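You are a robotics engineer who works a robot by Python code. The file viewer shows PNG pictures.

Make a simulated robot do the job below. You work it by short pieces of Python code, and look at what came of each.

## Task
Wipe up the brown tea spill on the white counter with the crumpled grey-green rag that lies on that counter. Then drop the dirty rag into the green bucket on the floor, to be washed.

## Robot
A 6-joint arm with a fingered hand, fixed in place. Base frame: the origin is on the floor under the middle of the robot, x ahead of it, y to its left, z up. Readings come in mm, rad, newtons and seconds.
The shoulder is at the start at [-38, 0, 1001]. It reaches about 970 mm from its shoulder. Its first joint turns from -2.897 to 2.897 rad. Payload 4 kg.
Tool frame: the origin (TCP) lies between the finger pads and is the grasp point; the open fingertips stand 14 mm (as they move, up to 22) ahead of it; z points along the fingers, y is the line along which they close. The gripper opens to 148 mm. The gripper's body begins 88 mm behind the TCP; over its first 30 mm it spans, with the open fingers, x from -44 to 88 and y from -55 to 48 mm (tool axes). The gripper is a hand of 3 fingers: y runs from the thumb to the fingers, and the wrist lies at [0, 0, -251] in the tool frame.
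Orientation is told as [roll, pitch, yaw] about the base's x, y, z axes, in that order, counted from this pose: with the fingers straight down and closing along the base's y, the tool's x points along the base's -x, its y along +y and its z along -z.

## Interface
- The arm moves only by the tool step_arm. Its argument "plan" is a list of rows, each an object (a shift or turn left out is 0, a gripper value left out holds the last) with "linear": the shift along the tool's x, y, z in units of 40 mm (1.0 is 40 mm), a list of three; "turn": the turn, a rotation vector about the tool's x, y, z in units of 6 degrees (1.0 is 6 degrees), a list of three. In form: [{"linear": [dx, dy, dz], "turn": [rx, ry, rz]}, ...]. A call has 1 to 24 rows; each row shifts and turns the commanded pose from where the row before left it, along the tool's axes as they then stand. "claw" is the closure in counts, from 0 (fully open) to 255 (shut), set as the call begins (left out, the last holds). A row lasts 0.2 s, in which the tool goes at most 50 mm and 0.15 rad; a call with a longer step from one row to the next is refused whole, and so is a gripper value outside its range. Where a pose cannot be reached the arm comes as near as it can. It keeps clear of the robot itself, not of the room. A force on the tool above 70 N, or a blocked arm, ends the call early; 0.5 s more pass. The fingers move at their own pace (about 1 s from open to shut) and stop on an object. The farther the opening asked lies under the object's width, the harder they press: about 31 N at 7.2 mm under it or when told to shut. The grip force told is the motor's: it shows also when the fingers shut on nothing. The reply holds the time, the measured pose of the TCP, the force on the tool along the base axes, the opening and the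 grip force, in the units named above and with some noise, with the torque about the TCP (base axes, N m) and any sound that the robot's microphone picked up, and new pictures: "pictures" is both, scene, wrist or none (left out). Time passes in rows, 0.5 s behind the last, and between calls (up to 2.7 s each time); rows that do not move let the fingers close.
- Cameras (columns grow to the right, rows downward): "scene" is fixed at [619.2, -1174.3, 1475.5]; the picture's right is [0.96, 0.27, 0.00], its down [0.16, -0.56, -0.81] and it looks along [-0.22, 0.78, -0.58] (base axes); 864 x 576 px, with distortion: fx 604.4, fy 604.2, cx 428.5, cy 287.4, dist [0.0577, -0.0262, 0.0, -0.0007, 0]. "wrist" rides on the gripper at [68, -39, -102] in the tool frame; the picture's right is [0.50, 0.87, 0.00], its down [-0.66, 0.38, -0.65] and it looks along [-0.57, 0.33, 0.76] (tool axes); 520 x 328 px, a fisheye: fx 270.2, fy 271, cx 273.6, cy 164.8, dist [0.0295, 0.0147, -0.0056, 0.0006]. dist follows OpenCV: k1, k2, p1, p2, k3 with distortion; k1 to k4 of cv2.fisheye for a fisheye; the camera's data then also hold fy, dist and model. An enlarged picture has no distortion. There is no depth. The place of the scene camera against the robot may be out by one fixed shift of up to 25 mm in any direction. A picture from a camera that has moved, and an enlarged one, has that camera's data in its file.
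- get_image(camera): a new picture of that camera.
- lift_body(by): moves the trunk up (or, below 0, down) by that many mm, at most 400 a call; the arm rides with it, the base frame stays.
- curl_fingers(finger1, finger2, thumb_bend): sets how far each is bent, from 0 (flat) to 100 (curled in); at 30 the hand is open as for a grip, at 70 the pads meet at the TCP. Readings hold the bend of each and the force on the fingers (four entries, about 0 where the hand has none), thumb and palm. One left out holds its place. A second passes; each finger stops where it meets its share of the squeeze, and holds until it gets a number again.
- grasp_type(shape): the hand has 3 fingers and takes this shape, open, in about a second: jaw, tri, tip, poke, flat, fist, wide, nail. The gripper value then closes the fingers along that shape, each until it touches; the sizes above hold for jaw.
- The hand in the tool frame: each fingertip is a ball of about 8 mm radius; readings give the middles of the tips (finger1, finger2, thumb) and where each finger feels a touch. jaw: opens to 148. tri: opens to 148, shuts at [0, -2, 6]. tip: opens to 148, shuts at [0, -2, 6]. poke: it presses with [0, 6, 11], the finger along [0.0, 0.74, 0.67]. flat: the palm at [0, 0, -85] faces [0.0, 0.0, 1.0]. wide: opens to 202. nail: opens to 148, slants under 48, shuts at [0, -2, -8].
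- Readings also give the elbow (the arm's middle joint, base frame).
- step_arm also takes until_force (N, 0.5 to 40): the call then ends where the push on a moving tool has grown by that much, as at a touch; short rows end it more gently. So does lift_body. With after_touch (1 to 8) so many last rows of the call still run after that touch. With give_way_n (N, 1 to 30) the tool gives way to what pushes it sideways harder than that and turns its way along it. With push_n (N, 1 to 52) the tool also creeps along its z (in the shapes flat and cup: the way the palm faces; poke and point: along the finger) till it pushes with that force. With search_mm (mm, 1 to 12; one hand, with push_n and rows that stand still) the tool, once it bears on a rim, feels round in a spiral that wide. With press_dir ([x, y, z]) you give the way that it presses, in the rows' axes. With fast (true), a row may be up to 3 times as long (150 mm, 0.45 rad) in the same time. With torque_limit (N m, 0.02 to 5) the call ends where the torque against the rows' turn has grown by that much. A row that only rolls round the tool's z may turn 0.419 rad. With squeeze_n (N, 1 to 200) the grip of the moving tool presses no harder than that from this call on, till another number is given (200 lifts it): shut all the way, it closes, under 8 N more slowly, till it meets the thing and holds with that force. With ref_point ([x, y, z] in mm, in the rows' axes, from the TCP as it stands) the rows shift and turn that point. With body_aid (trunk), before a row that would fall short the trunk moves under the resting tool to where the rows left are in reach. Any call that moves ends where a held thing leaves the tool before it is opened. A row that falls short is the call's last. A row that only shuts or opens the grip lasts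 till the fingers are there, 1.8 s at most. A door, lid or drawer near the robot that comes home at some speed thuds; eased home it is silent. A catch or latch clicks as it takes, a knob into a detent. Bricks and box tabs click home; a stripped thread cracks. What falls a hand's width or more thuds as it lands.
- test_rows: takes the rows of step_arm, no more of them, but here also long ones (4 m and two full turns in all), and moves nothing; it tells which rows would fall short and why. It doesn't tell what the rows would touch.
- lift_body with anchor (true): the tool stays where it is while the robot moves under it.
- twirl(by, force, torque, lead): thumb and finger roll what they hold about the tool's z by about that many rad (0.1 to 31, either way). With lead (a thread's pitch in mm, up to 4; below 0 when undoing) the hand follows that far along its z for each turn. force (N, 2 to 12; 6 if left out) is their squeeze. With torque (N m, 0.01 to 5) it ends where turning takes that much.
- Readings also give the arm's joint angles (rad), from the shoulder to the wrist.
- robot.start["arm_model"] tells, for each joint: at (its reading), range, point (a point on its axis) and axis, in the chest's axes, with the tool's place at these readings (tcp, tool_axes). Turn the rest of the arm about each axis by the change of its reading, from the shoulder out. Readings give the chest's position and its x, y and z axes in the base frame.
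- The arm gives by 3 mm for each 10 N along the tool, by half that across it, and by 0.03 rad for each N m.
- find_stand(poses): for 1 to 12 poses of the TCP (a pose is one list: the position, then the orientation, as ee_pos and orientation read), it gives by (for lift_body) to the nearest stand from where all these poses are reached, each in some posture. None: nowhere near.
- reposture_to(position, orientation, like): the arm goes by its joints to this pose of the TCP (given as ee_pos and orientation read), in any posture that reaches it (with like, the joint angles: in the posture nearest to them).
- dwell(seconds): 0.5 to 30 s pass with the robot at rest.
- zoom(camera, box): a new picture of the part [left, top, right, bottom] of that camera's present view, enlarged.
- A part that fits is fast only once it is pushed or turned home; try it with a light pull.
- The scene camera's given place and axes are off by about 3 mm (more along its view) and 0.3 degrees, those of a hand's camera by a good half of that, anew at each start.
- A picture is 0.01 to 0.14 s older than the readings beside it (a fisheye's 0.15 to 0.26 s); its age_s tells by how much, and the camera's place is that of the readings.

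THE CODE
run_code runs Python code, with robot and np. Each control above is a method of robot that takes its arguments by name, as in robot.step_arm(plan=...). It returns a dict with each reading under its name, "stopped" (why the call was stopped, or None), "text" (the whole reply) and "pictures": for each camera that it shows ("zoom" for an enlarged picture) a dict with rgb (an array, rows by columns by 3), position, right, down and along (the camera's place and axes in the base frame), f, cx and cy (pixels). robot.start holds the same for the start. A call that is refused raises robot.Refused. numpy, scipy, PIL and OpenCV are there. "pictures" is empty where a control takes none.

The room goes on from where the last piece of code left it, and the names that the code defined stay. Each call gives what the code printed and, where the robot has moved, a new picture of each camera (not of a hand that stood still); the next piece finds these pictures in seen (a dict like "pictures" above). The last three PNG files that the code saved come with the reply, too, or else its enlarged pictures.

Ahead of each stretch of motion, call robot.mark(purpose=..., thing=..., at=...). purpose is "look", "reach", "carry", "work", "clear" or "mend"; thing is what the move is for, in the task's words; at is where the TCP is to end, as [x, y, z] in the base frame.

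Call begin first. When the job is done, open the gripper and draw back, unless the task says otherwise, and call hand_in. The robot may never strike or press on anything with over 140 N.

Request:
begin()

```text
The code runs in /workdir/runs/start0.
time_s: 0.0
ee_pos: [363.7, -342.0, 1060.3]
orientation: [0.001, 0.001, 0.002]
ft_force: [-0.6, -0.2, -0.4]
ft_torque: [0.02, 0.02, 0.0]
grip_width: 147.9
finger_force: 0.0
shape: jaw
bend: [30.0, 30.0, 30.0]
finger forces: [0.0, 0.0, 0.0, 0.1, 0.0, 0.0]
fingertips: [[71.0, 40.1, 5.6], [-71.3, 41.4, 6.1], [0.6, -81.6, 5.9]]
joint angles: [0.801, 0.253, 0.0, 1.339, 0.143, 1.412, -2.386]
elbow: [119.7, -93.6, 1328.0]
trunk travel left (down, up): [-150.0, 167.0]
chest position: [-66.2, 0.4, 1006.7]
chest axes: [[0.9806, 0.0004, -0.196], [-0.0004, 1.0, 0.0], [0.196, 0.0001, 0.9806]]
at 0 s; pictures: scene, wrist
```

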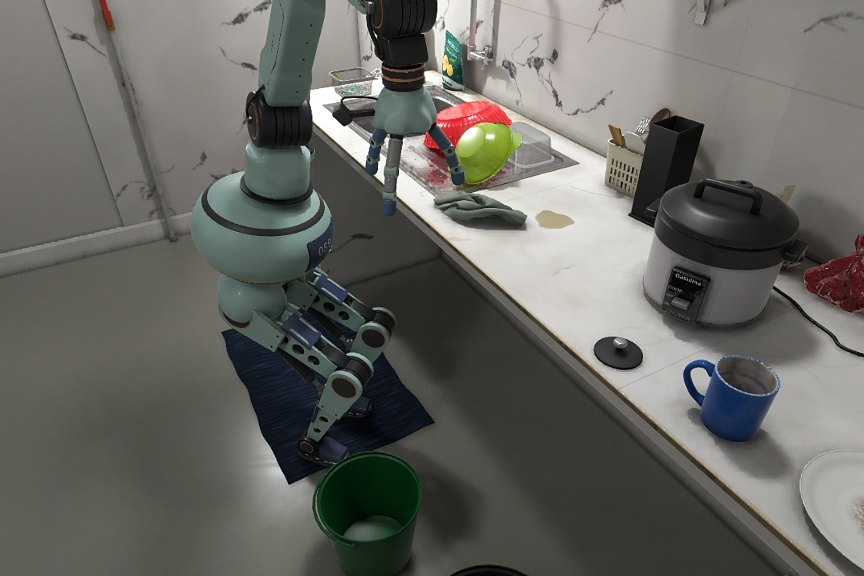

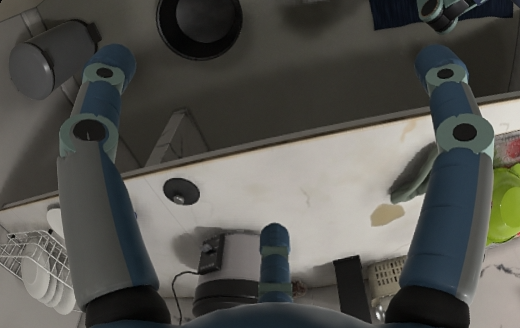

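```python
import numpy as np, cv2
from PIL import Image
print({k:(v if k!='pictures' else None) for k,v in robot.start.items() if k!='text'})
for k,p in robot.start['pictures'].items():
    print(k,{a:b for a,b in p.items() if a!='rgb'})
z=robot.zoom(camera='scene',box=[410,150,610,283])
Image.fromarray(z['pictures']['zoom']['rgb']).save('z1.png')
z1=z['pictures']['zoom']
print({a:b for a,b in z1.items() if a!='rgb'}, z1['rgb'].shape)
z=robot.zoom(camera='wrist',box=[330,110,490,250])
z2=z['pictures']['zoom']
Image.fromarray(z2['rgb']).save('z2.png')
print({a:b for a,b in z2.items() if a!='rgb'}, z2['rgb'].shape)
z=robot.zoom(camera='scene',box=[270,400,534,576])
z3=z['pictures']['zoom']
Image.fromarray(z3['rgb']).save('z3.png')
```

```text
{'stopped': None, 'time_s': 0.0, 'ee_pos': [363.7, -342.0, 1060.3], 'orientation': [0.001, 0.001, 0.002], 'ft_force': [-0.6, -0.2, -0.4], 'ft_torque': [0.02, 0.02, 0.0], 'grip_width': 147.9, 'finger_force': 0.0, 'shape': 'jaw', 'bend': [30.0, 30.0, 30.0], 'finger forces': [0.0, 0.0, 0.0, 0.1, 0.0, 0.0], 'fingertips': [[71.0, 40.1, 5.6], [-71.3, 41.4, 6.1], [0.6, -81.6, 5.9]], 'joint angles': [0.801, 0.253, 0.0, 1.339, 0.143, 1.412, -2.386], 'elbow': [119.7, -93.6, 1328.0], 'trunk travel left (down, up)': [-150.0, 167.0], 'chest position': [-66.2, 0.4, 1006.7], 'chest axes': [[0.9806, 0.0004, -0.196], [-0.0004, 1.0, 0.0], [0.196, 0.0001, 0.9806]], 'pictures': None, 'arm_model': {'at': [0.8018, 0.25377, 0.0, 1.33919, 0.14347, 1.41197, -2.38621], 'range': [[-2.86234, 2.86234], [-1.46608, 2.05949], [0.0, 0.0], [0.03491, 2.56563], [-2.86234, 2.86234], [-2.00713, 2.00713], [-3.00197, 3.00197]], 'point': [[30.0, 0.0, -167.5], [30.0, 0.0, 0.0], [49.6, -20.3, 108.7], [120.9, -94.0, 352.9], [198.4, -174.0, 388.5], [361.8, -342.9, 383.3], [375.5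, -342.9, 314.6]], 'axis': [[0.0, 0.0, -1.0], [0.7186, 0.6954, 0.0], [0.0, 0.0, 0.0], [0.7186, 0.6954, 0.0], [0.6952, -0.7185, -0.022], [0.7134, 0.686, 0.143], [0.1964, 0.0001, -0.9805]], 'slides': [False, False, False, False, False, False, False], 'tcp': [411.0, -342.9, 137.5], 'tool_axes': [[-0.9805, -0.0005, -0.1964], [-0.0005, 1.0, 0.0], [0.1964, 0.0001, -0.9805]]}}
scene {'position': array([  619.2, -1174.3,  1475.5]), 'right': array([0.9619, 0.2733, 0.    ]), 'down': array([ 0.1587, -0.5586, -0.8141]), 'along': array([-0.2225,  0.7831, -0.5807]), 'f': 604.4, 'cx': 428.5, 'cy': 287.4, 'fy': 604.2, 'dist': array([ 0.0577, -0.0262,  0.    , -0.0007,  0.    ]), 'model': 'radial', 'age_s': 0.11}
wrist {'position': array([ 295. , -382.3, 1164. ]), 'right': array([-5.001e-01,  8.660e-01, -7.000e-04]), 'down': array([0.6549, 0.3787, 0.654 ]), 'along': array([ 0.5666,  0.3266, -0.7565]), 'f': 270.2, 'cx': 273.6, 'cy': 164.8, 'fy': 271.0, 'dist': array([ 0.0295,  0.0147, -0.0056,  0.0006]), 'model': 'fisheye', 'age_s': 0.23}
{'position': array([  619.2, -1174.3,  1475.5]), 'right': array([0.9619, 0.2733, 0.    ]), 'down': array([ 0.1587, -0.5586, -0.8141]), 'along': array([-0.2225,  0.7831, -0.5807]), 'f': 2621.0, 'cx': 80.1, 'cy': 594.5, 'age_s': 0.11} (576, 864, 3)
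{'position': array([ 295. , -382.3, 1164. ]), 'right': array([-5.001e-01,  8.660e-01, -7.000e-04]), 'down': array([0.6549, 0.3787, 0.654 ]), 'along': array([ 0.5666,  0.3266, -0.7565]), 'f': 631.6, 'cx': -133.9, 'cy': 212.1, 'age_s': 0.23} (520, 520, 3)
at 0 s; pictures: z1.png, z2.png, z3.png
```

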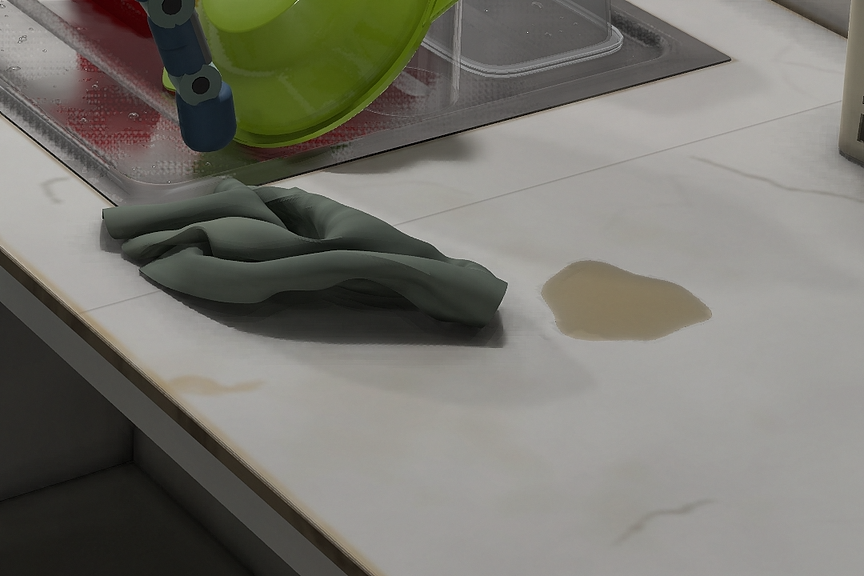

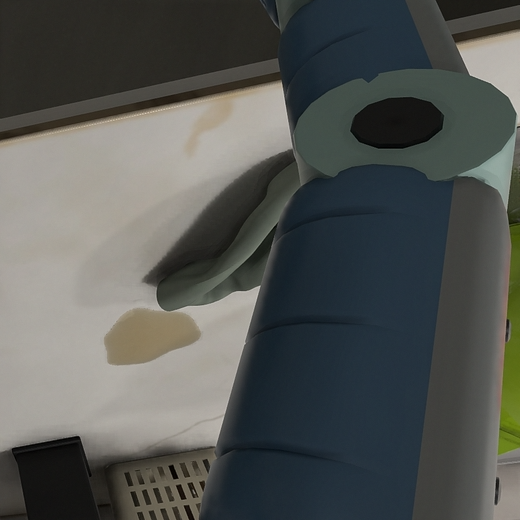

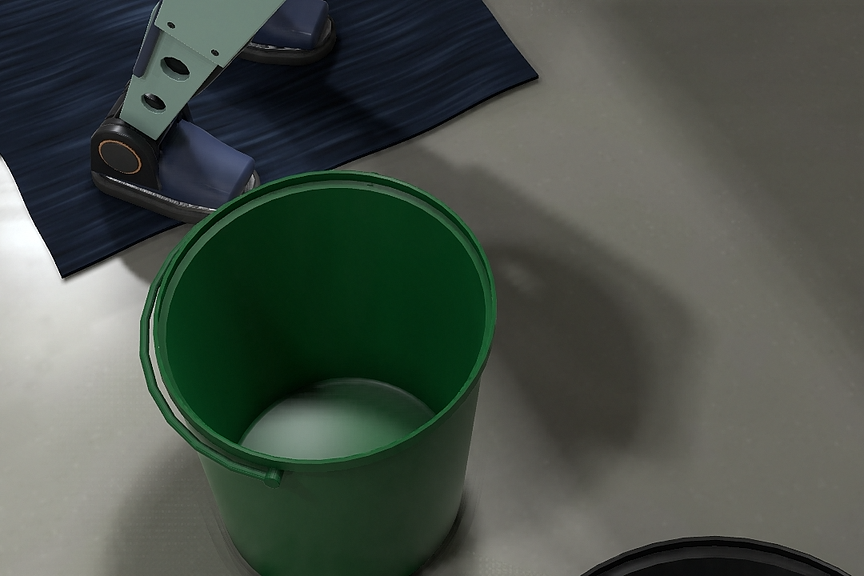

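```python
from scipy.spatial.transform import Rotation as Rot
def ray(p,u,v):
    m=p.get('model')
    f=p['f'];fy=p.get('fy',f)
    K=np.array([[f,0,p['cx']],[0,fy,p['cy']],[0,0,1.]])
    pt=np.array([[[u,v]]],float)
    if m=='fisheye':
        xd=(u-p['cx'])/f; yd=(v-p['cy'])/fy
        td=np.hypot(xd,yd); k=p['dist']; t=td
        for i in range(30):
            t=td/(1+k[0]*t**2+k[1]*t**4+k[2]*t**6+k[3]*t**8)
        d=np.array([xd/td*np.sin(t),yd/td*np.sin(t),np.cos(t)])
    elif m=='radial':
        x,y=cv2.undistortPoints(pt,K,np.array(p['dist'],float))[0,0]; d=np.array([x,y,1])
    else:
        d=np.array([(u-p['cx'])/f,(v-p['cy'])/fy,1])
    w=d[0]*np.array(p['right'])+d[1]*np.array(p['down'])+d[2]*np.array(p['along'])
    return np.array(p['position'],float),w/np.linalg.norm(w)
def proj(p,X,shift=np.zeros(3)):
    X=np.array(X,float)-np.array(p['position'])-shift
    c=np.array([X@p['right'],X@p['down'],X@p['along']])
    f=p['f'];fy=p.get('fy',f); m=p.get('model')
    if m=='fisheye':
        r=np.hypot(c[0],c[1]); t=np.arctan2(r,c[2]);k=p['dist']
        td=t*(1+k[0]*t**2+k[1]*t**4+k[2]*t**6+k[3]*t**8)
        return np.array([p['cx']+f*td*c[0]/r,p['cy']+fy*td*c[1]/r])
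    x,y=c[0]/c[2],c[1]/c[2]
    if m=='radial':
        k1,k2,p1,p2,k3=p['dist']; r2=x*x+y*y; s=1+k1*r2+k2*r2**2+k3*r2**3
        x,y=x*s+2*p1*x*y+p2*(r2+2*x*x), y*s+p1*(r2+2*y*y)+2*p2*x*y
    return np.array([p['cx']+f*x,p['cy']+fy*y])
def tri(rs):
    A=np.zeros((3,3));b=np.zeros(3)
    for o,d in rs:
        M=np.eye(3)-np.outer(d,d);A+=M;b+=M@o
    X=np.linalg.solve(A,b)
    return X,[np.linalg.norm(np.cross(X-o,d)) for o,d in rs]
def onz(p,u,v,z,shift=np.zeros(3)):
    o,d=ray(p,u,v);o=o+shift
    return o+d*(z-o[2])/d[2]
R0=np.diag([-1.,1,-1])
def Rof(o): return Rot.from_euler('xyz',o).as_matrix()@R0
def Oof(R): return Rot.from_matrix(R@R0.T).as_euler('xyz')
np.set_printoptions(precision=1,suppress=True)
S0=robot.start['pictures']['scene'];W0=robot.start['pictures']['wrist']
print('spill',tri([ray(z1,622,303),ray(z2,150,336)]))
print('stain',tri([ray(z1,195,384),ray(z2,213,118)]))
print('ragtip',tri([ray(z1,500,300),ray(z2,165,300)]))
zz=robot.zoom(camera='scene',box=[330,90,510,220])['pictures']['zoom']
im=zz['rgb'].copy()
R=Rof(robot.start['orientation']);P=np.array(robot.start['ee_pos'])
for t in robot.start['fingertips']:
    X=P+R@np.array(t); uv=proj(zz,X); print(X,uv)
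    cv2.circle(im,tuple(int(a) for a in uv),int(8*zz['f']/np.linalg.norm(X-zz['position'])),(255,0,0),1)
Image.fromarray(im).save('a.png')
im=cv2.resize(W0['rgb'],None,fx=2,fy=2,interpolation=cv2.INTER_CUBIC)
for t in robot.start['fingertips']:
    X=P+R@np.array(t); uv=proj(W0,X); print(X,uv)
    cv2.circle(im,tuple(int(2*a) for a in uv),5,(255,0,0),1)
Image.fromarray(im).save('b.png')
zw=robot.zoom(camera='wrist',box=[130,130,330,328])['pictures']['zoom']
Image.fromarray(zw['rgb']).save('c.png')
```

```text
spill (array([563.2,  68.4, 802.6]), [np.float64(2.4158276463161297), np.float64(2.41582764631598)])
stain (array([371.5, -77.4, 807.8]), [np.float64(5.918812751237267), np.float64(5.918812751237274)])
ragtip (array([505.6,  13.1, 826.2]), [np.float64(3.4795986336479388), np.float64(3.479598633647529)])
[ 292.6 -302.  1054.8] [265.  345.9]
[ 434.9 -300.5 1054.2] [640.8 391.3]
[ 363.3 -423.6 1054.3] [345.  521.2]
[ 292.6 -302.  1054.8] [427.6  71.9]
[ 434.9 -300.5 1054.2] [275.  236.1]
[ 363.3 -423.6 1054.3] [122.1  71.9]
at 0 s; pictures: a.png, b.png, c.png
```

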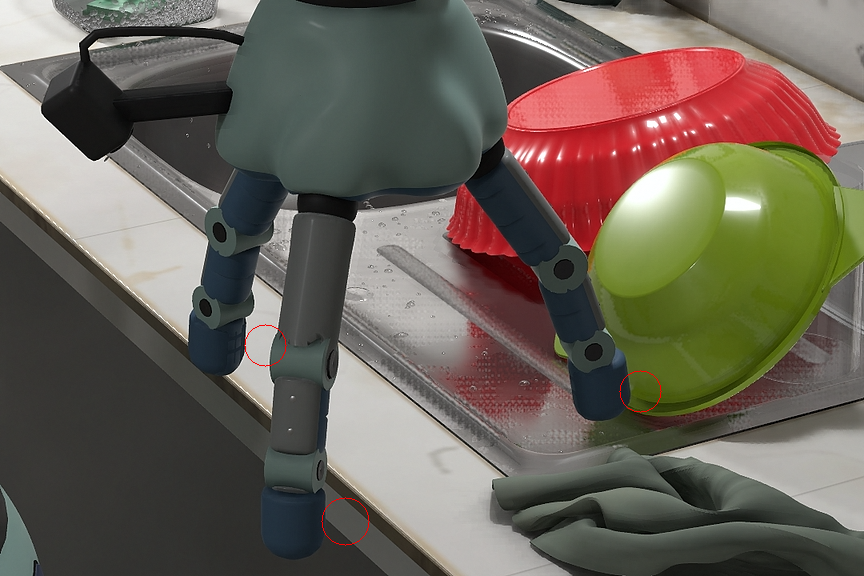

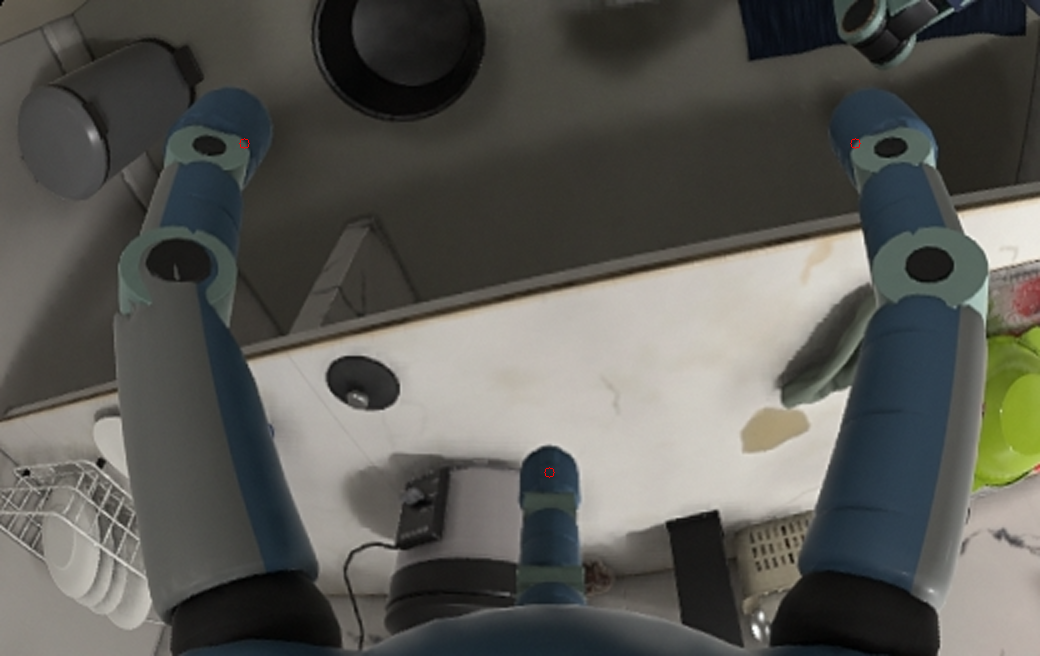

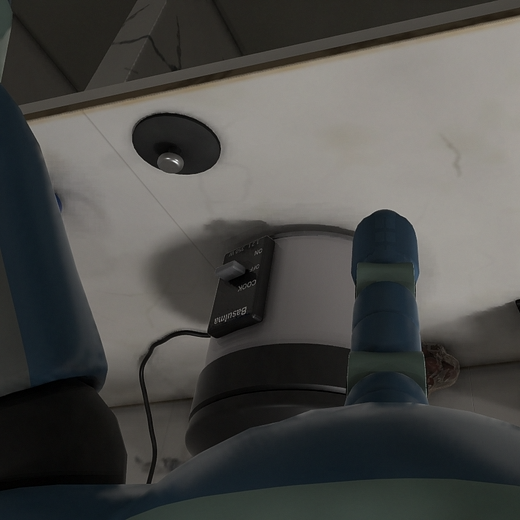

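```python
za=robot.zoom(camera='scene',box=[500,250,716,394])['pictures']['zoom']
Image.fromarray(za['rgb']).save('a.png')
zb=robot.zoom(camera='wrist',box=[350,110,430,240])['pictures']['zoom']
Image.fromarray(zb['rgb']).save('b.png')
zc=robot.zoom(camera='scene',box=[424,170,584,250])['pictures']['zoom']
Image.fromarray(np.clip(255*(zc['rgb']/255.)**0.7,0,255).astype(np.uint8)).save('c.png')
print(zb['rgb'].shape,zc['rgb'].shape)
```

```text
(520, 520, 3) (576, 864, 3)
at 0 s; pictures: a.png, b.png, c.png
```

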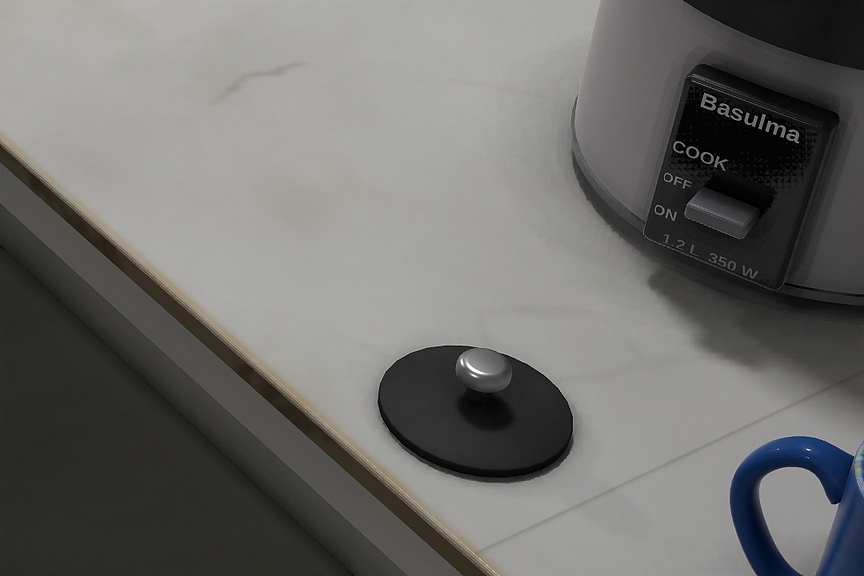

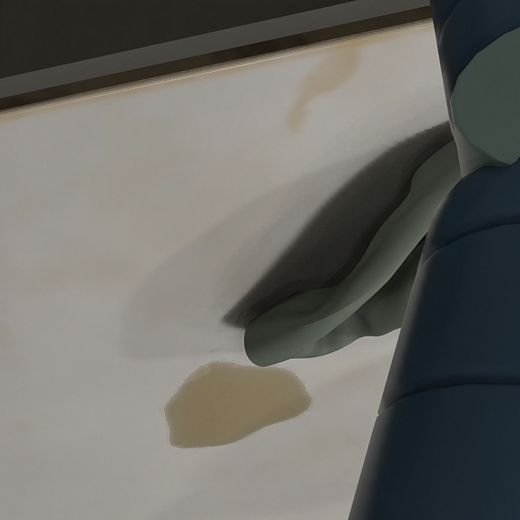

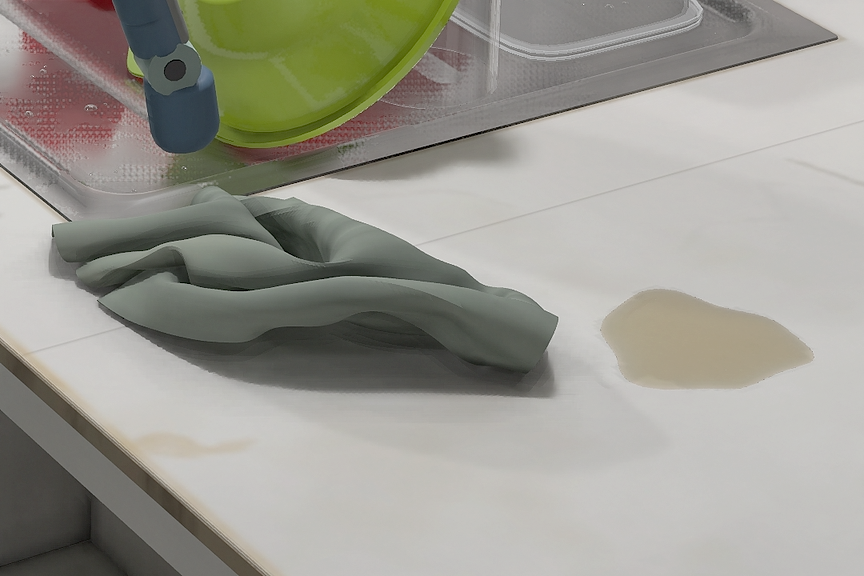

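```python
from scipy.optimize import least_squares
pairs=[((zc,813,355),(zb,171,445),1),((zc,700,343),(zb,233,405),1),((zc,250,443),(zb,295,128),1),((za,258,74),(zw,455,155),1),((za,484,370),(zw,171,161),0),((za,476,409),(zw,177,143),0),((za,304,63),(zw,458,176),1)]
tips=[P+R@np.array(t) for t in robot.start['fingertips']]
cen=P+R@np.array([0,0,6.])
tips=[t+4*(t-cen)/np.linalg.norm(t-cen) for t in tips]
tipuv=[(217,348),(600,395),(291,530)]
def res(x):
    sh=x[:3];h=x[3];r=[]
    for a,b,on in pairs:
        o,d=ray(*a);r1=(o+sh,d);r2=ray(*b)
        X,e=tri([r1,r2])
        n=np.cross(d,r2[1]);n/=np.linalg.norm(n)
        r.append((o+sh-r2[0])@n/3)
        if on:r.append((X[2]-h)/4)
    for t,uv in zip(tips,tipuv):
        r+=list((proj(zz,t,sh)-uv)/3/2.5)
    r+=list(sh/15)
    return np.array(r)
s=least_squares(res,[0,0,0,800.]);print(s.x,s.fun)
SH=s.x[:3];H=s.x[3]
for a,b,on in pairs:
    o,d=ray(*a);print(tri([(o+SH,d),ray(*b)]))
def top(p,z,xr,yr,sh=np.zeros(3),sc=2):
    xs=np.arange(xr[1],xr[0],-1/sc);ys=np.arange(yr[1],yr[0],-1/sc)
    Xg,Yg=np.meshgrid(xs,ys,indexing='ij')
    X=np.stack([Xg,Yg,np.full_like(Xg,z)],-1)-np.array(p['position'])-sh
    c=[X@p['right'],X@p['down'],X@p['along']]
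    f=p['f'];fy=p.get('fy',f);m=p.get('model')
    if m=='fisheye':
        r=np.hypot(c[0],c[1]);t=np.arctan2(r,c[2]);k=p['dist']
        td=t*(1+k[0]*t**2+k[1]*t**4+k[2]*t**6+k[3]*t**8);x=td*c[0]/r;y=td*c[1]/r
    else:
        x,y=c[0]/c[2],c[1]/c[2]
        if m=='radial':
            k1,k2,p1,p2,k3=p['dist']; r2=x*x+y*y; s=1+k1*r2+k2*r2**2+k3*r2**3
            x,y=x*s+2*p1*x*y+p2*(r2+2*x*x), y*s+p1*(r2+2*y*y)+2*p2*x*y
    im=cv2.remap(p['rgb'],(p['cx']+f*x).astype(np.float32),(p['cy']+fy*y).astype(np.float32),cv2.INTER_CUBIC)
    im=np.clip(255*(im/255.)**0.75,0,255).astype(np.uint8)
    for gx in range(int(np.ceil(xr[0]/50)*50),int(xr[1]),50):
        v=int((xr[1]-gx)*sc);cv2.line(im,(0,v),(im.shape[1],v),(0,120,255),1);cv2.putText(im,'x%d'%gx,(2,v-2),0,0.4,(255,0,0),1)
    for gy in range(int(np.ceil(yr[0]/50)*50),int(yr[1]),50):
        u=int((yr[1]-gy)*sc);cv2.line(im,(u,0),(u,im.shape[0]),(0,120,255),1);cv2.putText(im,'y%d'%gy,(u+2,12),0,0.4,(255,0,0),1)
    return im
zd=robot.zoom(camera='scene',box=[400,110,700,310])['pictures']['zoom']
Image.fromarray(top(zd,H,(300,820),(-250,300),SH,1.6)).save('a.png')
Image.fromarray(top(zc,H+20,(300,650),(-120,220),SH,2.5)).save('b.png')
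Image.fromarray(top(z2,H,(300,820),(-250,300),np.zeros(3),1.6)).save('c.png')
```

```text
[ 14.2   3.8  -0.6 793. ] [-0.7  0.7 -0.1 -0.5 -0.3 -0.6 -1.1  0.2 -0.6 -0.9 -0.2  0.3  0.2 -1.
  1.4 -0.9  0.7 -0.7  0.9  0.3 -0. ]
(array([622.2,  78.5, 795.7]), [np.float64(1.12295557068873), np.float64(1.1229555706885983)])
(array([575.3,  86.6, 790.9]), [np.float64(0.13746775524168972), np.float64(0.13746775524167523)])
(array([408.8, -46.2, 790.5]), [np.float64(0.43738056411127574), np.float64(0.4373805641114198)])
(array([ 616.3, -116.7,  794. ]), [np.float64(1.594251531235765), np.float64(1.594251531235726)])
(array([ 729. , -350.4,  817.9]), [np.float64(0.9217631488787353), np.float64(0.9217631488786809)])
(array([ 729.3, -350.7,  796.3]), [np.float64(1.3612220371524641), np.float64(1.3612220371524237)])
(array([638.4, -98.1, 794.1]), [np.float64(0.29392958436310723), np.float64(0.29392958436313454)])
at 0 s; pictures: a.png, b.png, c.png
```

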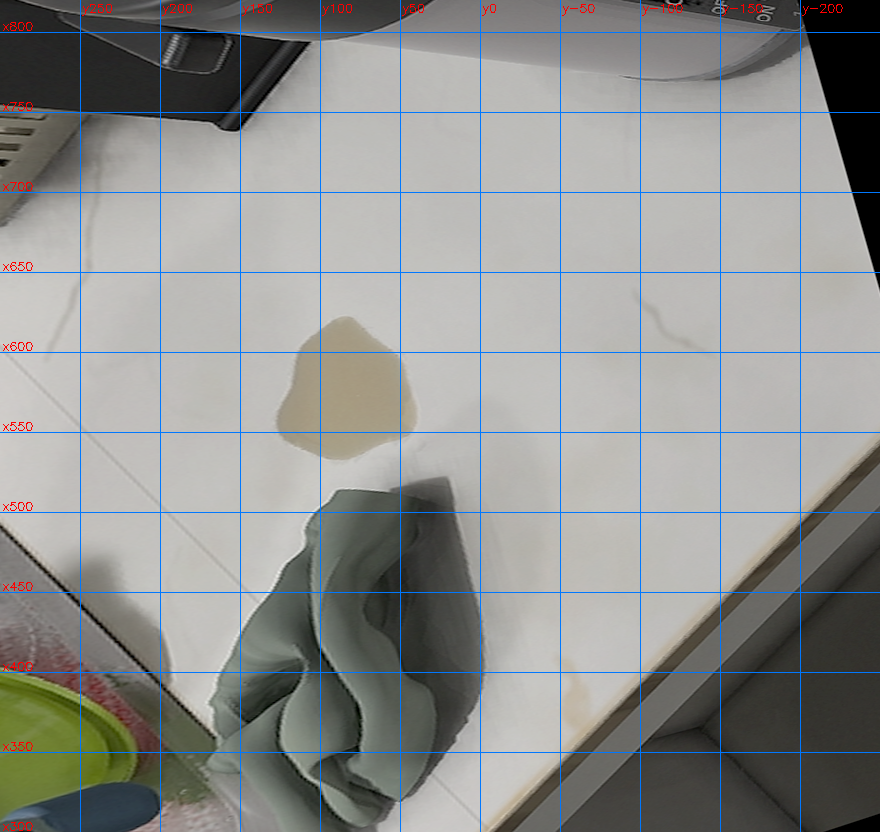

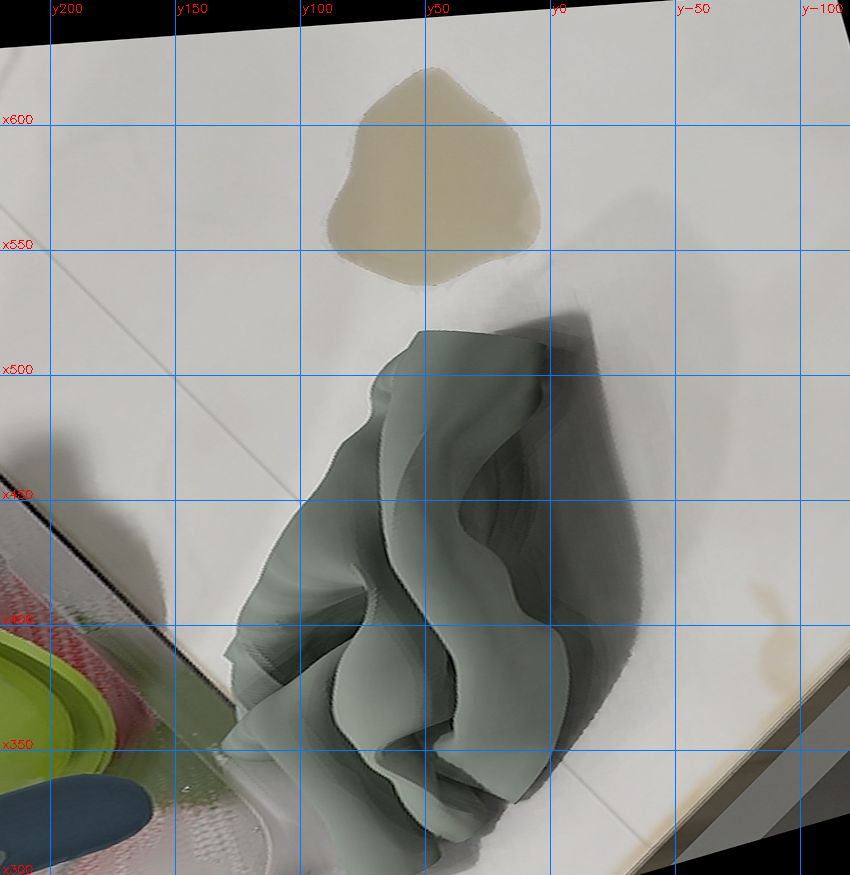

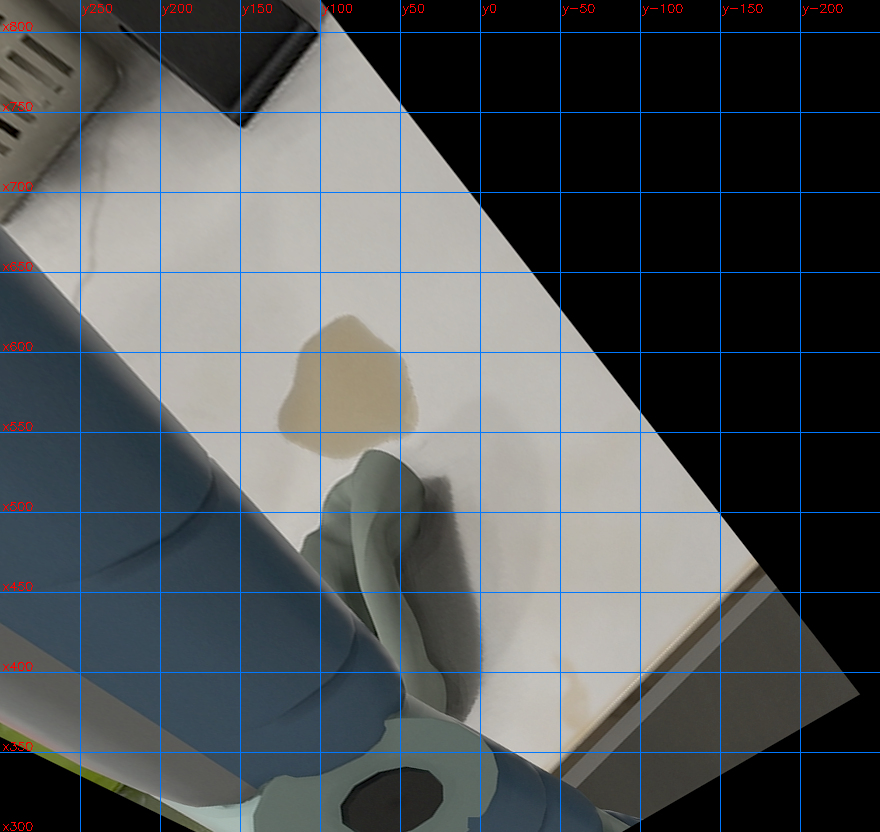

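```python
rim=[(340,171),(420,190),(475,240),(497,310),(480,378),(430,437),(380,462),(320,471),(240,455),(185,415),(156,350),(160,280),(200,218),(270,180)]
base=[(461,512),(450,540),(425,570),(258,574),(232,545)]
def res(x):
    cx,cy,h,r1,r0=x;r=[]
    for u,v in rim:
        X=onz(z3,u,v,h,SH);r.append(np.hypot(X[0]-cx,X[1]-cy)-r1)
    for u,v in base:
        X=onz(z3,u,v,0,SH);r.append(np.hypot(X[0]-cx,X[1]-cy)-r0)
    return r
s=least_squares(res,[200,-330,270,130,100]);print(s.x,s.fun)
im=np.clip(255*(z3['rgb']/255.)**0.6,0,255).astype(np.uint8).copy()
cx,cy,h,r1,r0=s.x
for a in np.linspace(0,6.28,60):
    cv2.circle(im,tuple(int(q) for q in proj(z3,[cx+r1*np.cos(a),cy+r1*np.sin(a),h],SH)),1,(255,0,0),-1)
    cv2.circle(im,tuple(int(q) for q in proj(z3,[cx+r0*np.cos(a),cy+r0*np.sin(a),0],SH)),1,(255,255,0),-1)
Image.fromarray(im).save('a.png')
ze=robot.zoom(camera='wrist',box=[250,0,400,90])['pictures']['zoom']
im=np.clip(255*(ze['rgb']/255.)**0.5,0,255).astype(np.uint8).copy()
for a in np.linspace(0,6.28,60):
    cv2.circle(im,tuple(int(q) for q in proj(ze,[cx+r1*np.cos(a),cy+r1*np.sin(a),h])),1,(255,0,0),-1)
    cv2.circle(im,tuple(int(q) for q in proj(ze,[cx+r0*np.cos(a),cy+r0*np.sin(a),0])),1,(255,255,0),-1)
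Image.fromarray(im).save('b.png')
Image.fromarray(zd['rgb']).save('c.png')
```

```text
[ 253.6 -346.   228.6  127.2   96.6] [-0.5 -1.4 -3.3 -2.4 -0.6  2.5  2.5  0.9 -0.8 -1.6 -2.8  0.9  4.4  2.2
  1.   1.4  0.9 -2.7 -0.6]
at 0 s; pictures: a.png, b.png, c.png
```

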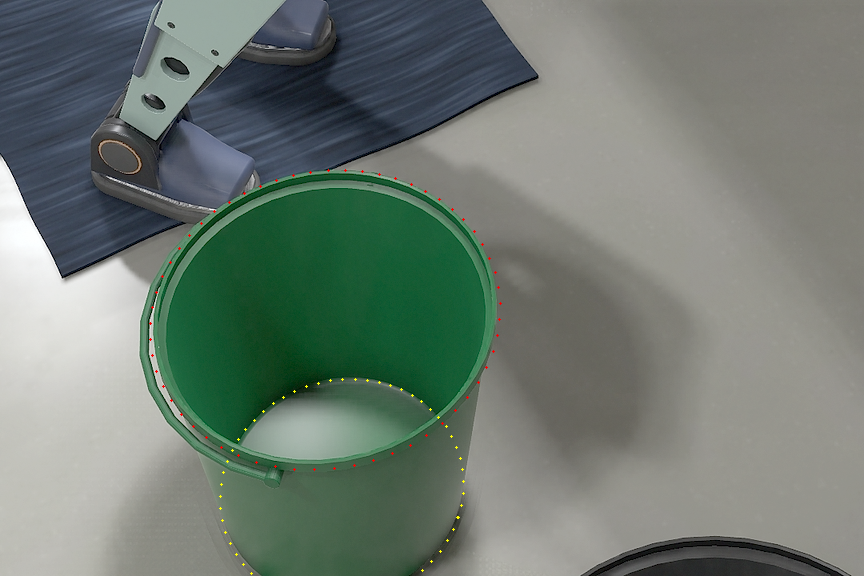

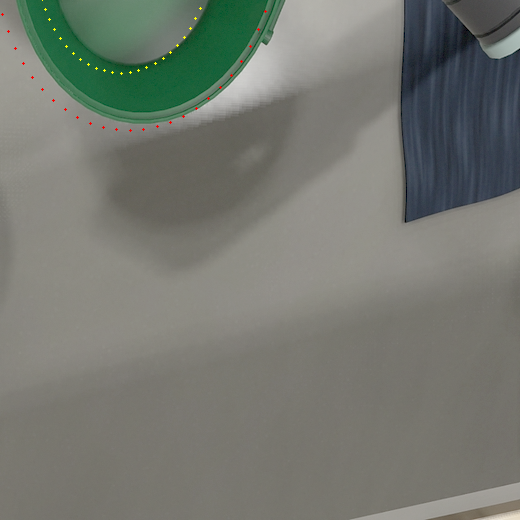

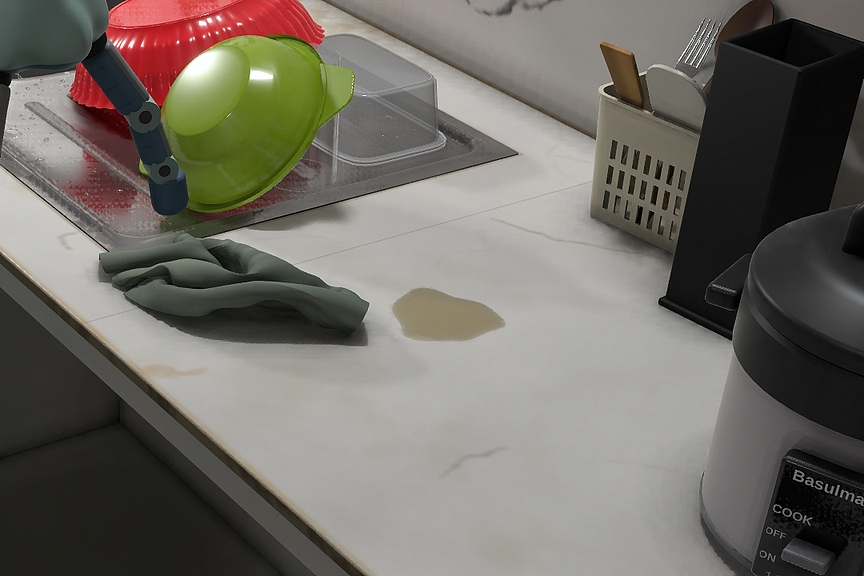

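```python
rimw=[(18,0),(40,60),(85,108),(140,123),(200,107),(255,55),(284,0)]
def res(x):
    cx,cy,h,r1=x;r=[]
    for u,v in rim:
        X=onz(z3,u,v,h,SH);r.append(np.hypot(X[0]-cx,X[1]-cy)-r1)
    for u,v in rimw:
        X=onz(ze,u,v,h);r.append(np.hypot(X[0]-cx,X[1]-cy)-r1)
    return r
s=least_squares(res,[250,-340,230,127]);print('bucket',s.x,s.fun)
BK=s.x
last=robot.start
def pose(r=None):
    r=r or last
    return np.array(r['ee_pos'],float),Rof(r['orientation'])
def rows_from(pts,Rs=None,p0=None,Rc=None):
    if p0 is None: p0,Rc=pose()
    rows=[]
    for i,p in enumerate(pts):
        Rn=Rc if Rs is None else Rs[i]
        rows.append({'linear':[float(a) for a in Rc.T@(np.array(p)-p0)/40],'turn':[float(a) for a in Rot.from_matrix(Rc.T@Rn).as_rotvec()/np.radians(6)]})
        p0=np.array(p,float);Rc=Rn
    return rows
def bez(ctrl,n,ease=True):
    ctrl=np.array(ctrl,float);ts=np.linspace(0,1,400);pts=[]
    for t in ts:
        c=ctrl.copy()
        while len(c)>1:c=c[:-1]*(1-t)+c[1:]*t
        pts.append(c[0])
    pts=np.array(pts);L=np.r_[0,np.cumsum(np.linalg.norm(np.diff(pts,axis=0),axis=1))]
    w=np.ones(n)
    if ease and n>=5: w[0]=0.45;w[1]=0.85;w[-1]=0.4;w[-2]=0.8
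    u=np.cumsum(w)/w.sum()
    return np.stack([np.interp(u*L[-1],L,pts[:,k]) for k in range(3)],1),u
def slerpR(Ra,Rb,u):
    rv=Rot.from_matrix(Ra.T@Rb).as_rotvec()
    return [Ra@Rot.from_rotvec(rv*t).as_matrix() for t in u]
def show(r):
    global last
    last=r
    print({k:v for k,v in r.items() if k not in('text','pictures','chest axes')})
p0,Rc=pose()
pts,u=bez([p0,[380,-150,1050],[402,55,1010],[402,55,915]],13)
rows=rows_from(pts,slerpR(Rc,Rof([0,0,0]),u))
print(max(np.linalg.norm(r['linear'])*40 for r in rows))
t=robot.test_rows(plan=rows);print(t['text'])
```

```text
bucket [ 244.9 -333.   207.2  128.4] [ 1.   1.2 -0.1  0.9  2.2  4.5  3.9  1.4 -1.3 -2.8 -4.3 -0.3  4.   2.7
 -1.7 -1.  -1.5 -3.9 -4.  -2.2  1.3]
39.19969381108729
every row is in reach
fingertips at the last pose, as now bent (base frame): [[331.0, 95.0, 909.0], [473.0, 95.0, 910.0], [402.0, -28.0, 910.0]]
at 0 s; pictures: scene, wrist
```

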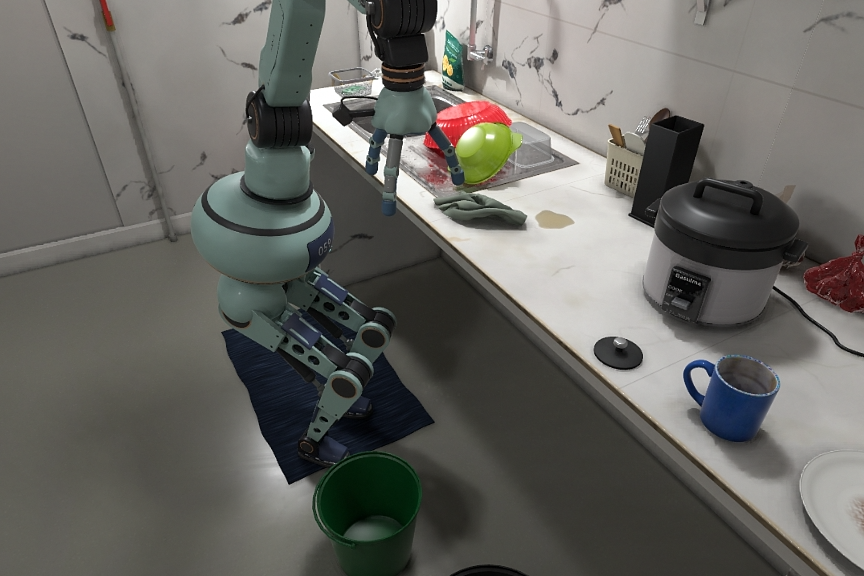

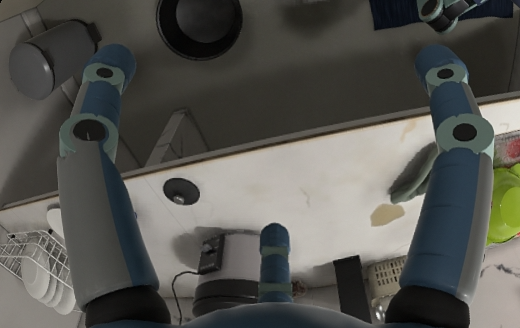

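```python
robot.mark(purpose='reach',thing='grey-green rag',at=[402,55,820])
r=robot.step_arm(plan=rows,claw=0,pictures='both');show(r)
W1=robot.get_image(camera='wrist')['pictures']['wrist']
zw1=robot.zoom(camera='wrist',box=[140,0,420,260])['pictures']['zoom']
Image.fromarray(np.clip(255*(zw1['rgb']/255.)**0.7,0,255).astype(np.uint8)).save('a.png')
Image.fromarray(top(W1,H+15,(250,680),(-100,300),np.zeros(3),2)).save('b.png')
```

```text
{'stopped': None, 'time_s': 3.0, 'ee_pos': [400.9, 53.6, 915.3], 'orientation': [0.0, 0.002, 0.002], 'ft_force': [0.0, 0.4, 0.4], 'ft_torque': [0.01, 0.0, 0.01], 'grip_width': 147.9, 'finger_force': 0.1, 'shape': 'jaw', 'bend': [30.0, 30.0, 30.0], 'finger forces': [0.1, 0.1, 0.0, 0.0, 0.1, 0.0], 'fingertips': [[71.0, 40.1, 5.6], [-71.3, 41.4, 6.1], [0.6, -81.6, 5.9]], 'joint angles': [-0.133, 0.103, 0.0, 1.93, -0.035, 0.915, -1.421], 'elbow': [107.4, 13.0, 1348.1], "joints allow a turn about the tool's z of": [4.363, -1.571], 'trunk travel left (down, up)': [-150.0, 167.0], 'chest position': [-66.1, 0.4, 1006.7]}
at 3 s; pictures: scene, wrist, a.png, b.png
```

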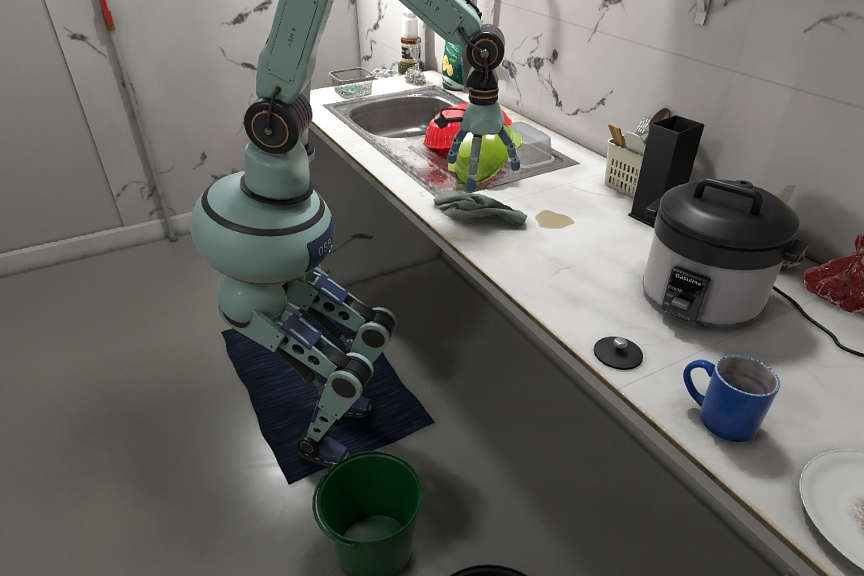

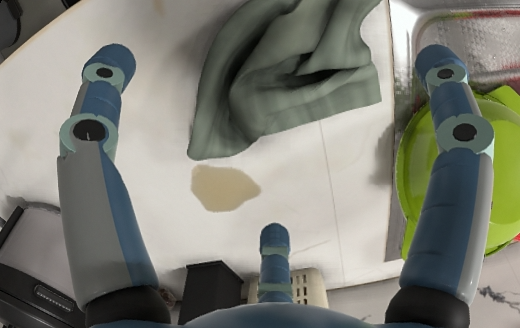

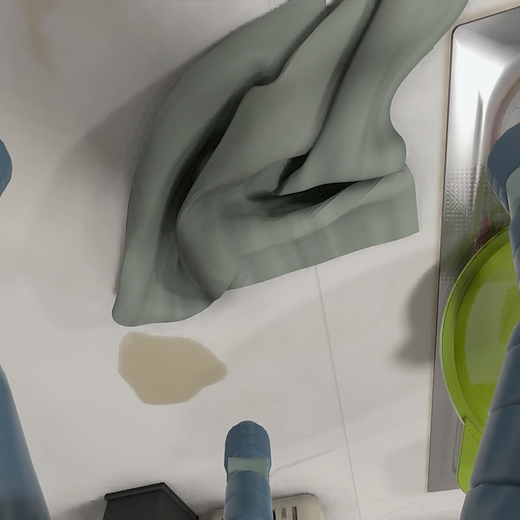

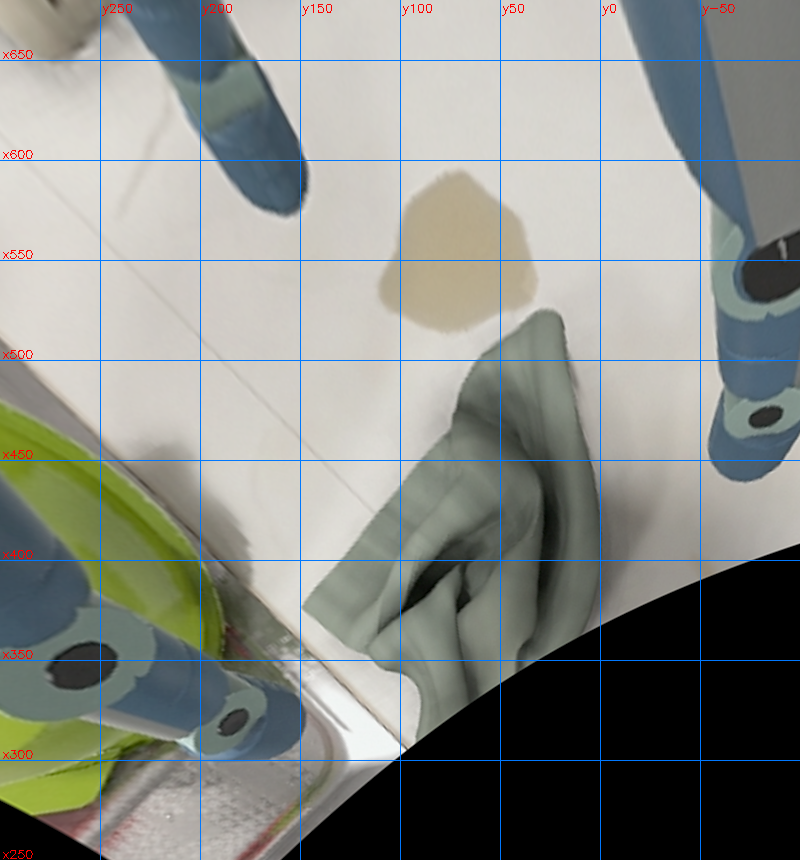

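```python
def sr(p,u,v):
    o,d=ray(p,u,v);return (o+SH,d)
print('spill tip',tri([sr(zc,813,355),ray(zb,171,445),ray(zw1,150,403)]))
print('spill tip w only',tri([ray(zb,171,445),ray(zw1,150,403)]))
print('spill left',tri([ray(zb,311,400),ray(zw1,227,371)]))
print('stain',tri([sr(zc,250,443),ray(zb,295,128),ray(zw1,50,70)]))
print('sink corner',tri([sr(zc,836,39),ray(zw1,428,491)]))
print('rag tip',tri([sr(zc,558,317),ray(zw1,125,324)]))
print('fold',tri([sr(zc,283,252),ray(zw1,272,195)]))
Image.fromarray(top(zw1,H,(300,680),(-100,250),np.zeros(3),2)).save('a.png')
zs=robot.zoom(camera='scene',box=[420,130,590,243])['pictures']['zoom']
im=np.clip(255*(zs['rgb']/255.)**0.7,0,255).astype(np.uint8).copy()
P,R=pose()
for t in last['fingertips']:
    X=P+R@np.array(t); uv=proj(zs,X,SH)
    cv2.circle(im,tuple(int(a) for a in uv),int(8*zs['f']/np.linalg.norm(X-zs['position'])),(255,0,0),1)
Image.fromarray(im).save('b.png')
```

```text
spill tip (array([621.7,  81.4, 791.6]), [np.float64(3.400565355713317), np.float64(2.443513911286193), np.float64(4.950322576724229)])
spill tip w only (array([623.2,  81.9, 788.4]), [np.float64(3.4016765288865507), np.float64(3.4016765288865494)])
spill left (array([543.1, 117.2, 795.4]), [np.float64(1.0729100327040213), np.float64(1.0729100327037335)])
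stain (array([407.9, -49.9, 793.1]), [np.float64(1.9093156369812003), np.float64(0.7308993782481504), np.float64(1.7868074343286229)])
sink corner (array([605.8, 408.2, 792.4]), [np.float64(3.3921167436200887), np.float64(3.3921167436201474)])
rag tip (array([517. ,  30.7, 821.4]), [np.float64(3.9886904010440634), np.float64(3.988690401043884)])
fold (array([396.9,  65.3, 819.4]), [np.float64(0.4797746008845023), np.float64(0.4797746008844818)])
at 3 s; pictures: a.png, b.png
```

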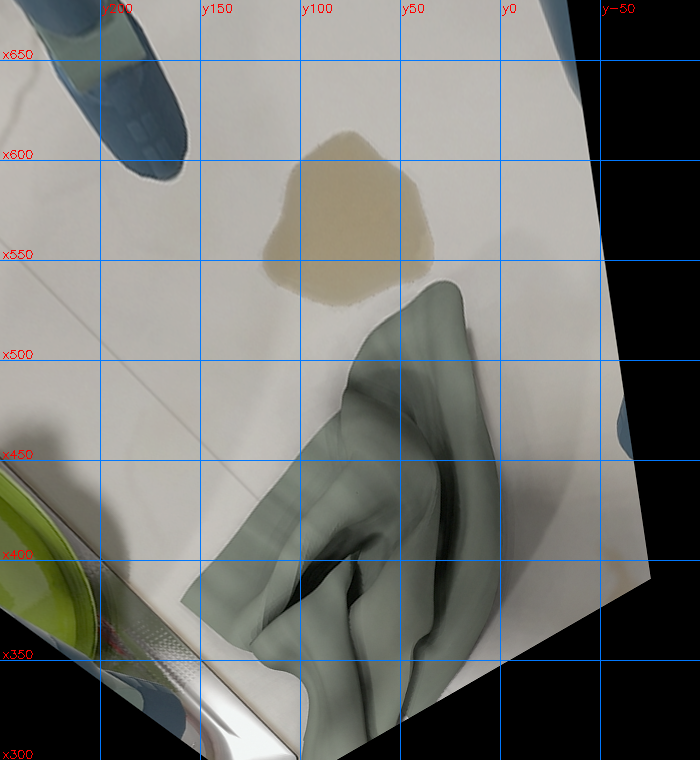

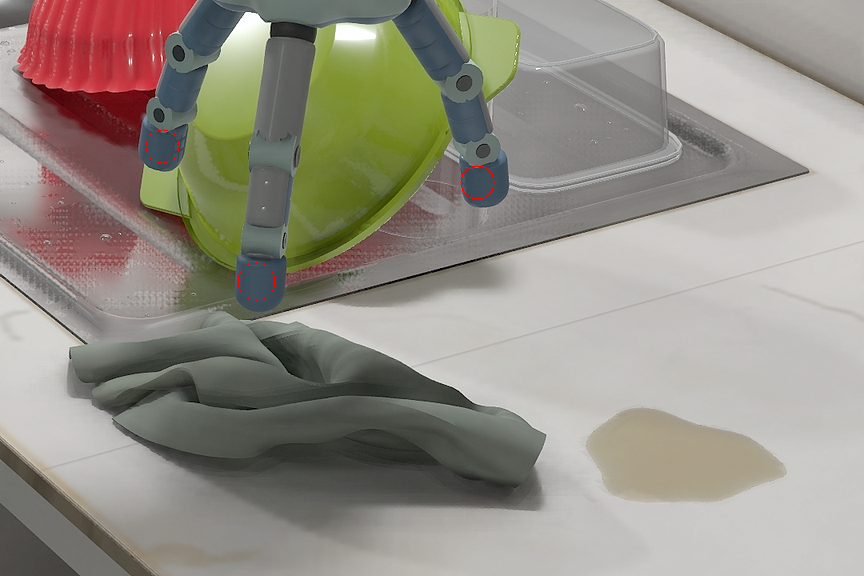

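```python
H=791.
p0,Rc=pose()
pts,u=bez([p0,[404,60,870],[404,60,817]],5)
rows=rows_from(pts,slerpR(Rc,Rof([0,0,0]),u))
robot.mark(purpose='reach',thing='grey-green rag',at=[404,60,817])
r=robot.step_arm(plan=rows);show(r)
if r['stopped'] is None and abs(r['ft_force'][2])<8:
    r=robot.step_arm(plan=[{'linear':[0,0,0]}]*5,claw=255,pictures='both');show(r)
def zs_save(box,name,cam='scene',g=0.7):
    z=robot.zoom(camera=cam,box=box)['pictures']['zoom']
    Image.fromarray(np.clip(255*(z['rgb']/255.)**g,0,255).astype(np.uint8)).save(name);return z
zs=zs_save([420,140,590,253],'a.png')
```

```text
{'stopped': None, 'time_s': 4.4, 'ee_pos': [406.2, 60.3, 816.9], 'orientation': [0.001, 0.002, 0.002], 'ft_force': [-0.7, 0.1, 0.0], 'ft_torque': [0.0, -0.03, -0.02], 'grip_width': 147.9, 'finger_force': 0.1, 'shape': 'jaw', 'bend': [30.0, 30.0, 30.0], 'finger forces': [0.0, 0.0, 0.0, 0.0, 0.0, 0.0], 'fingertips': [[71.0, 40.1, 5.6], [-71.3, 41.4, 6.1], [0.6, -81.6, 5.9]], 'joint angles': [-0.143, 0.278, 0.0, 2.005, -0.045, 0.665, -1.396], 'elbow': [167.1, 21.2, 1316.2], "joints allow a turn about the tool's z of": [4.363, -1.571], 'trunk travel left (down, up)': [-150.0, 167.0], 'chest position': [-66.1, 0.4, 1006.7]}
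{'stopped': None, 'time_s': 6.3, 'ee_pos': [406.1, 60.2, 817.4], 'orientation': [0.001, 0.001, 0.002], 'ft_force': [-0.5, 1.2, -1.3], 'mean force': [0.03, 0.1, -0.03], 'ft_torque': [0.01, 0.04, 0.02], 'grip_width': 111.4, 'finger_force': 0.1, 'shape': 'jaw', 'bend': [41.0, 41.0, 39.0], 'finger forces': [0.0, 0.0, 0.0, 0.0, 0.0, 0.0], 'fingertips': [[52.6, 29.6, 6.6], [-52.6, 30.3, 6.1], [-0.5, -67.0, 5.9]], 'joint angles': [-0.143, 0.276, 0.0, 2.005, -0.045, 0.665, -1.396], 'elbow': [167.1, 21.2, 1316.2], "joints allow a turn about the tool's z of": [4.363, -1.571], 'trunk travel left (down, up)': [-150.0, 167.0], 'chest position': [-66.2, 0.4, 1006.7]}
at 7 s; pictures: scene, wrist, a.png
```

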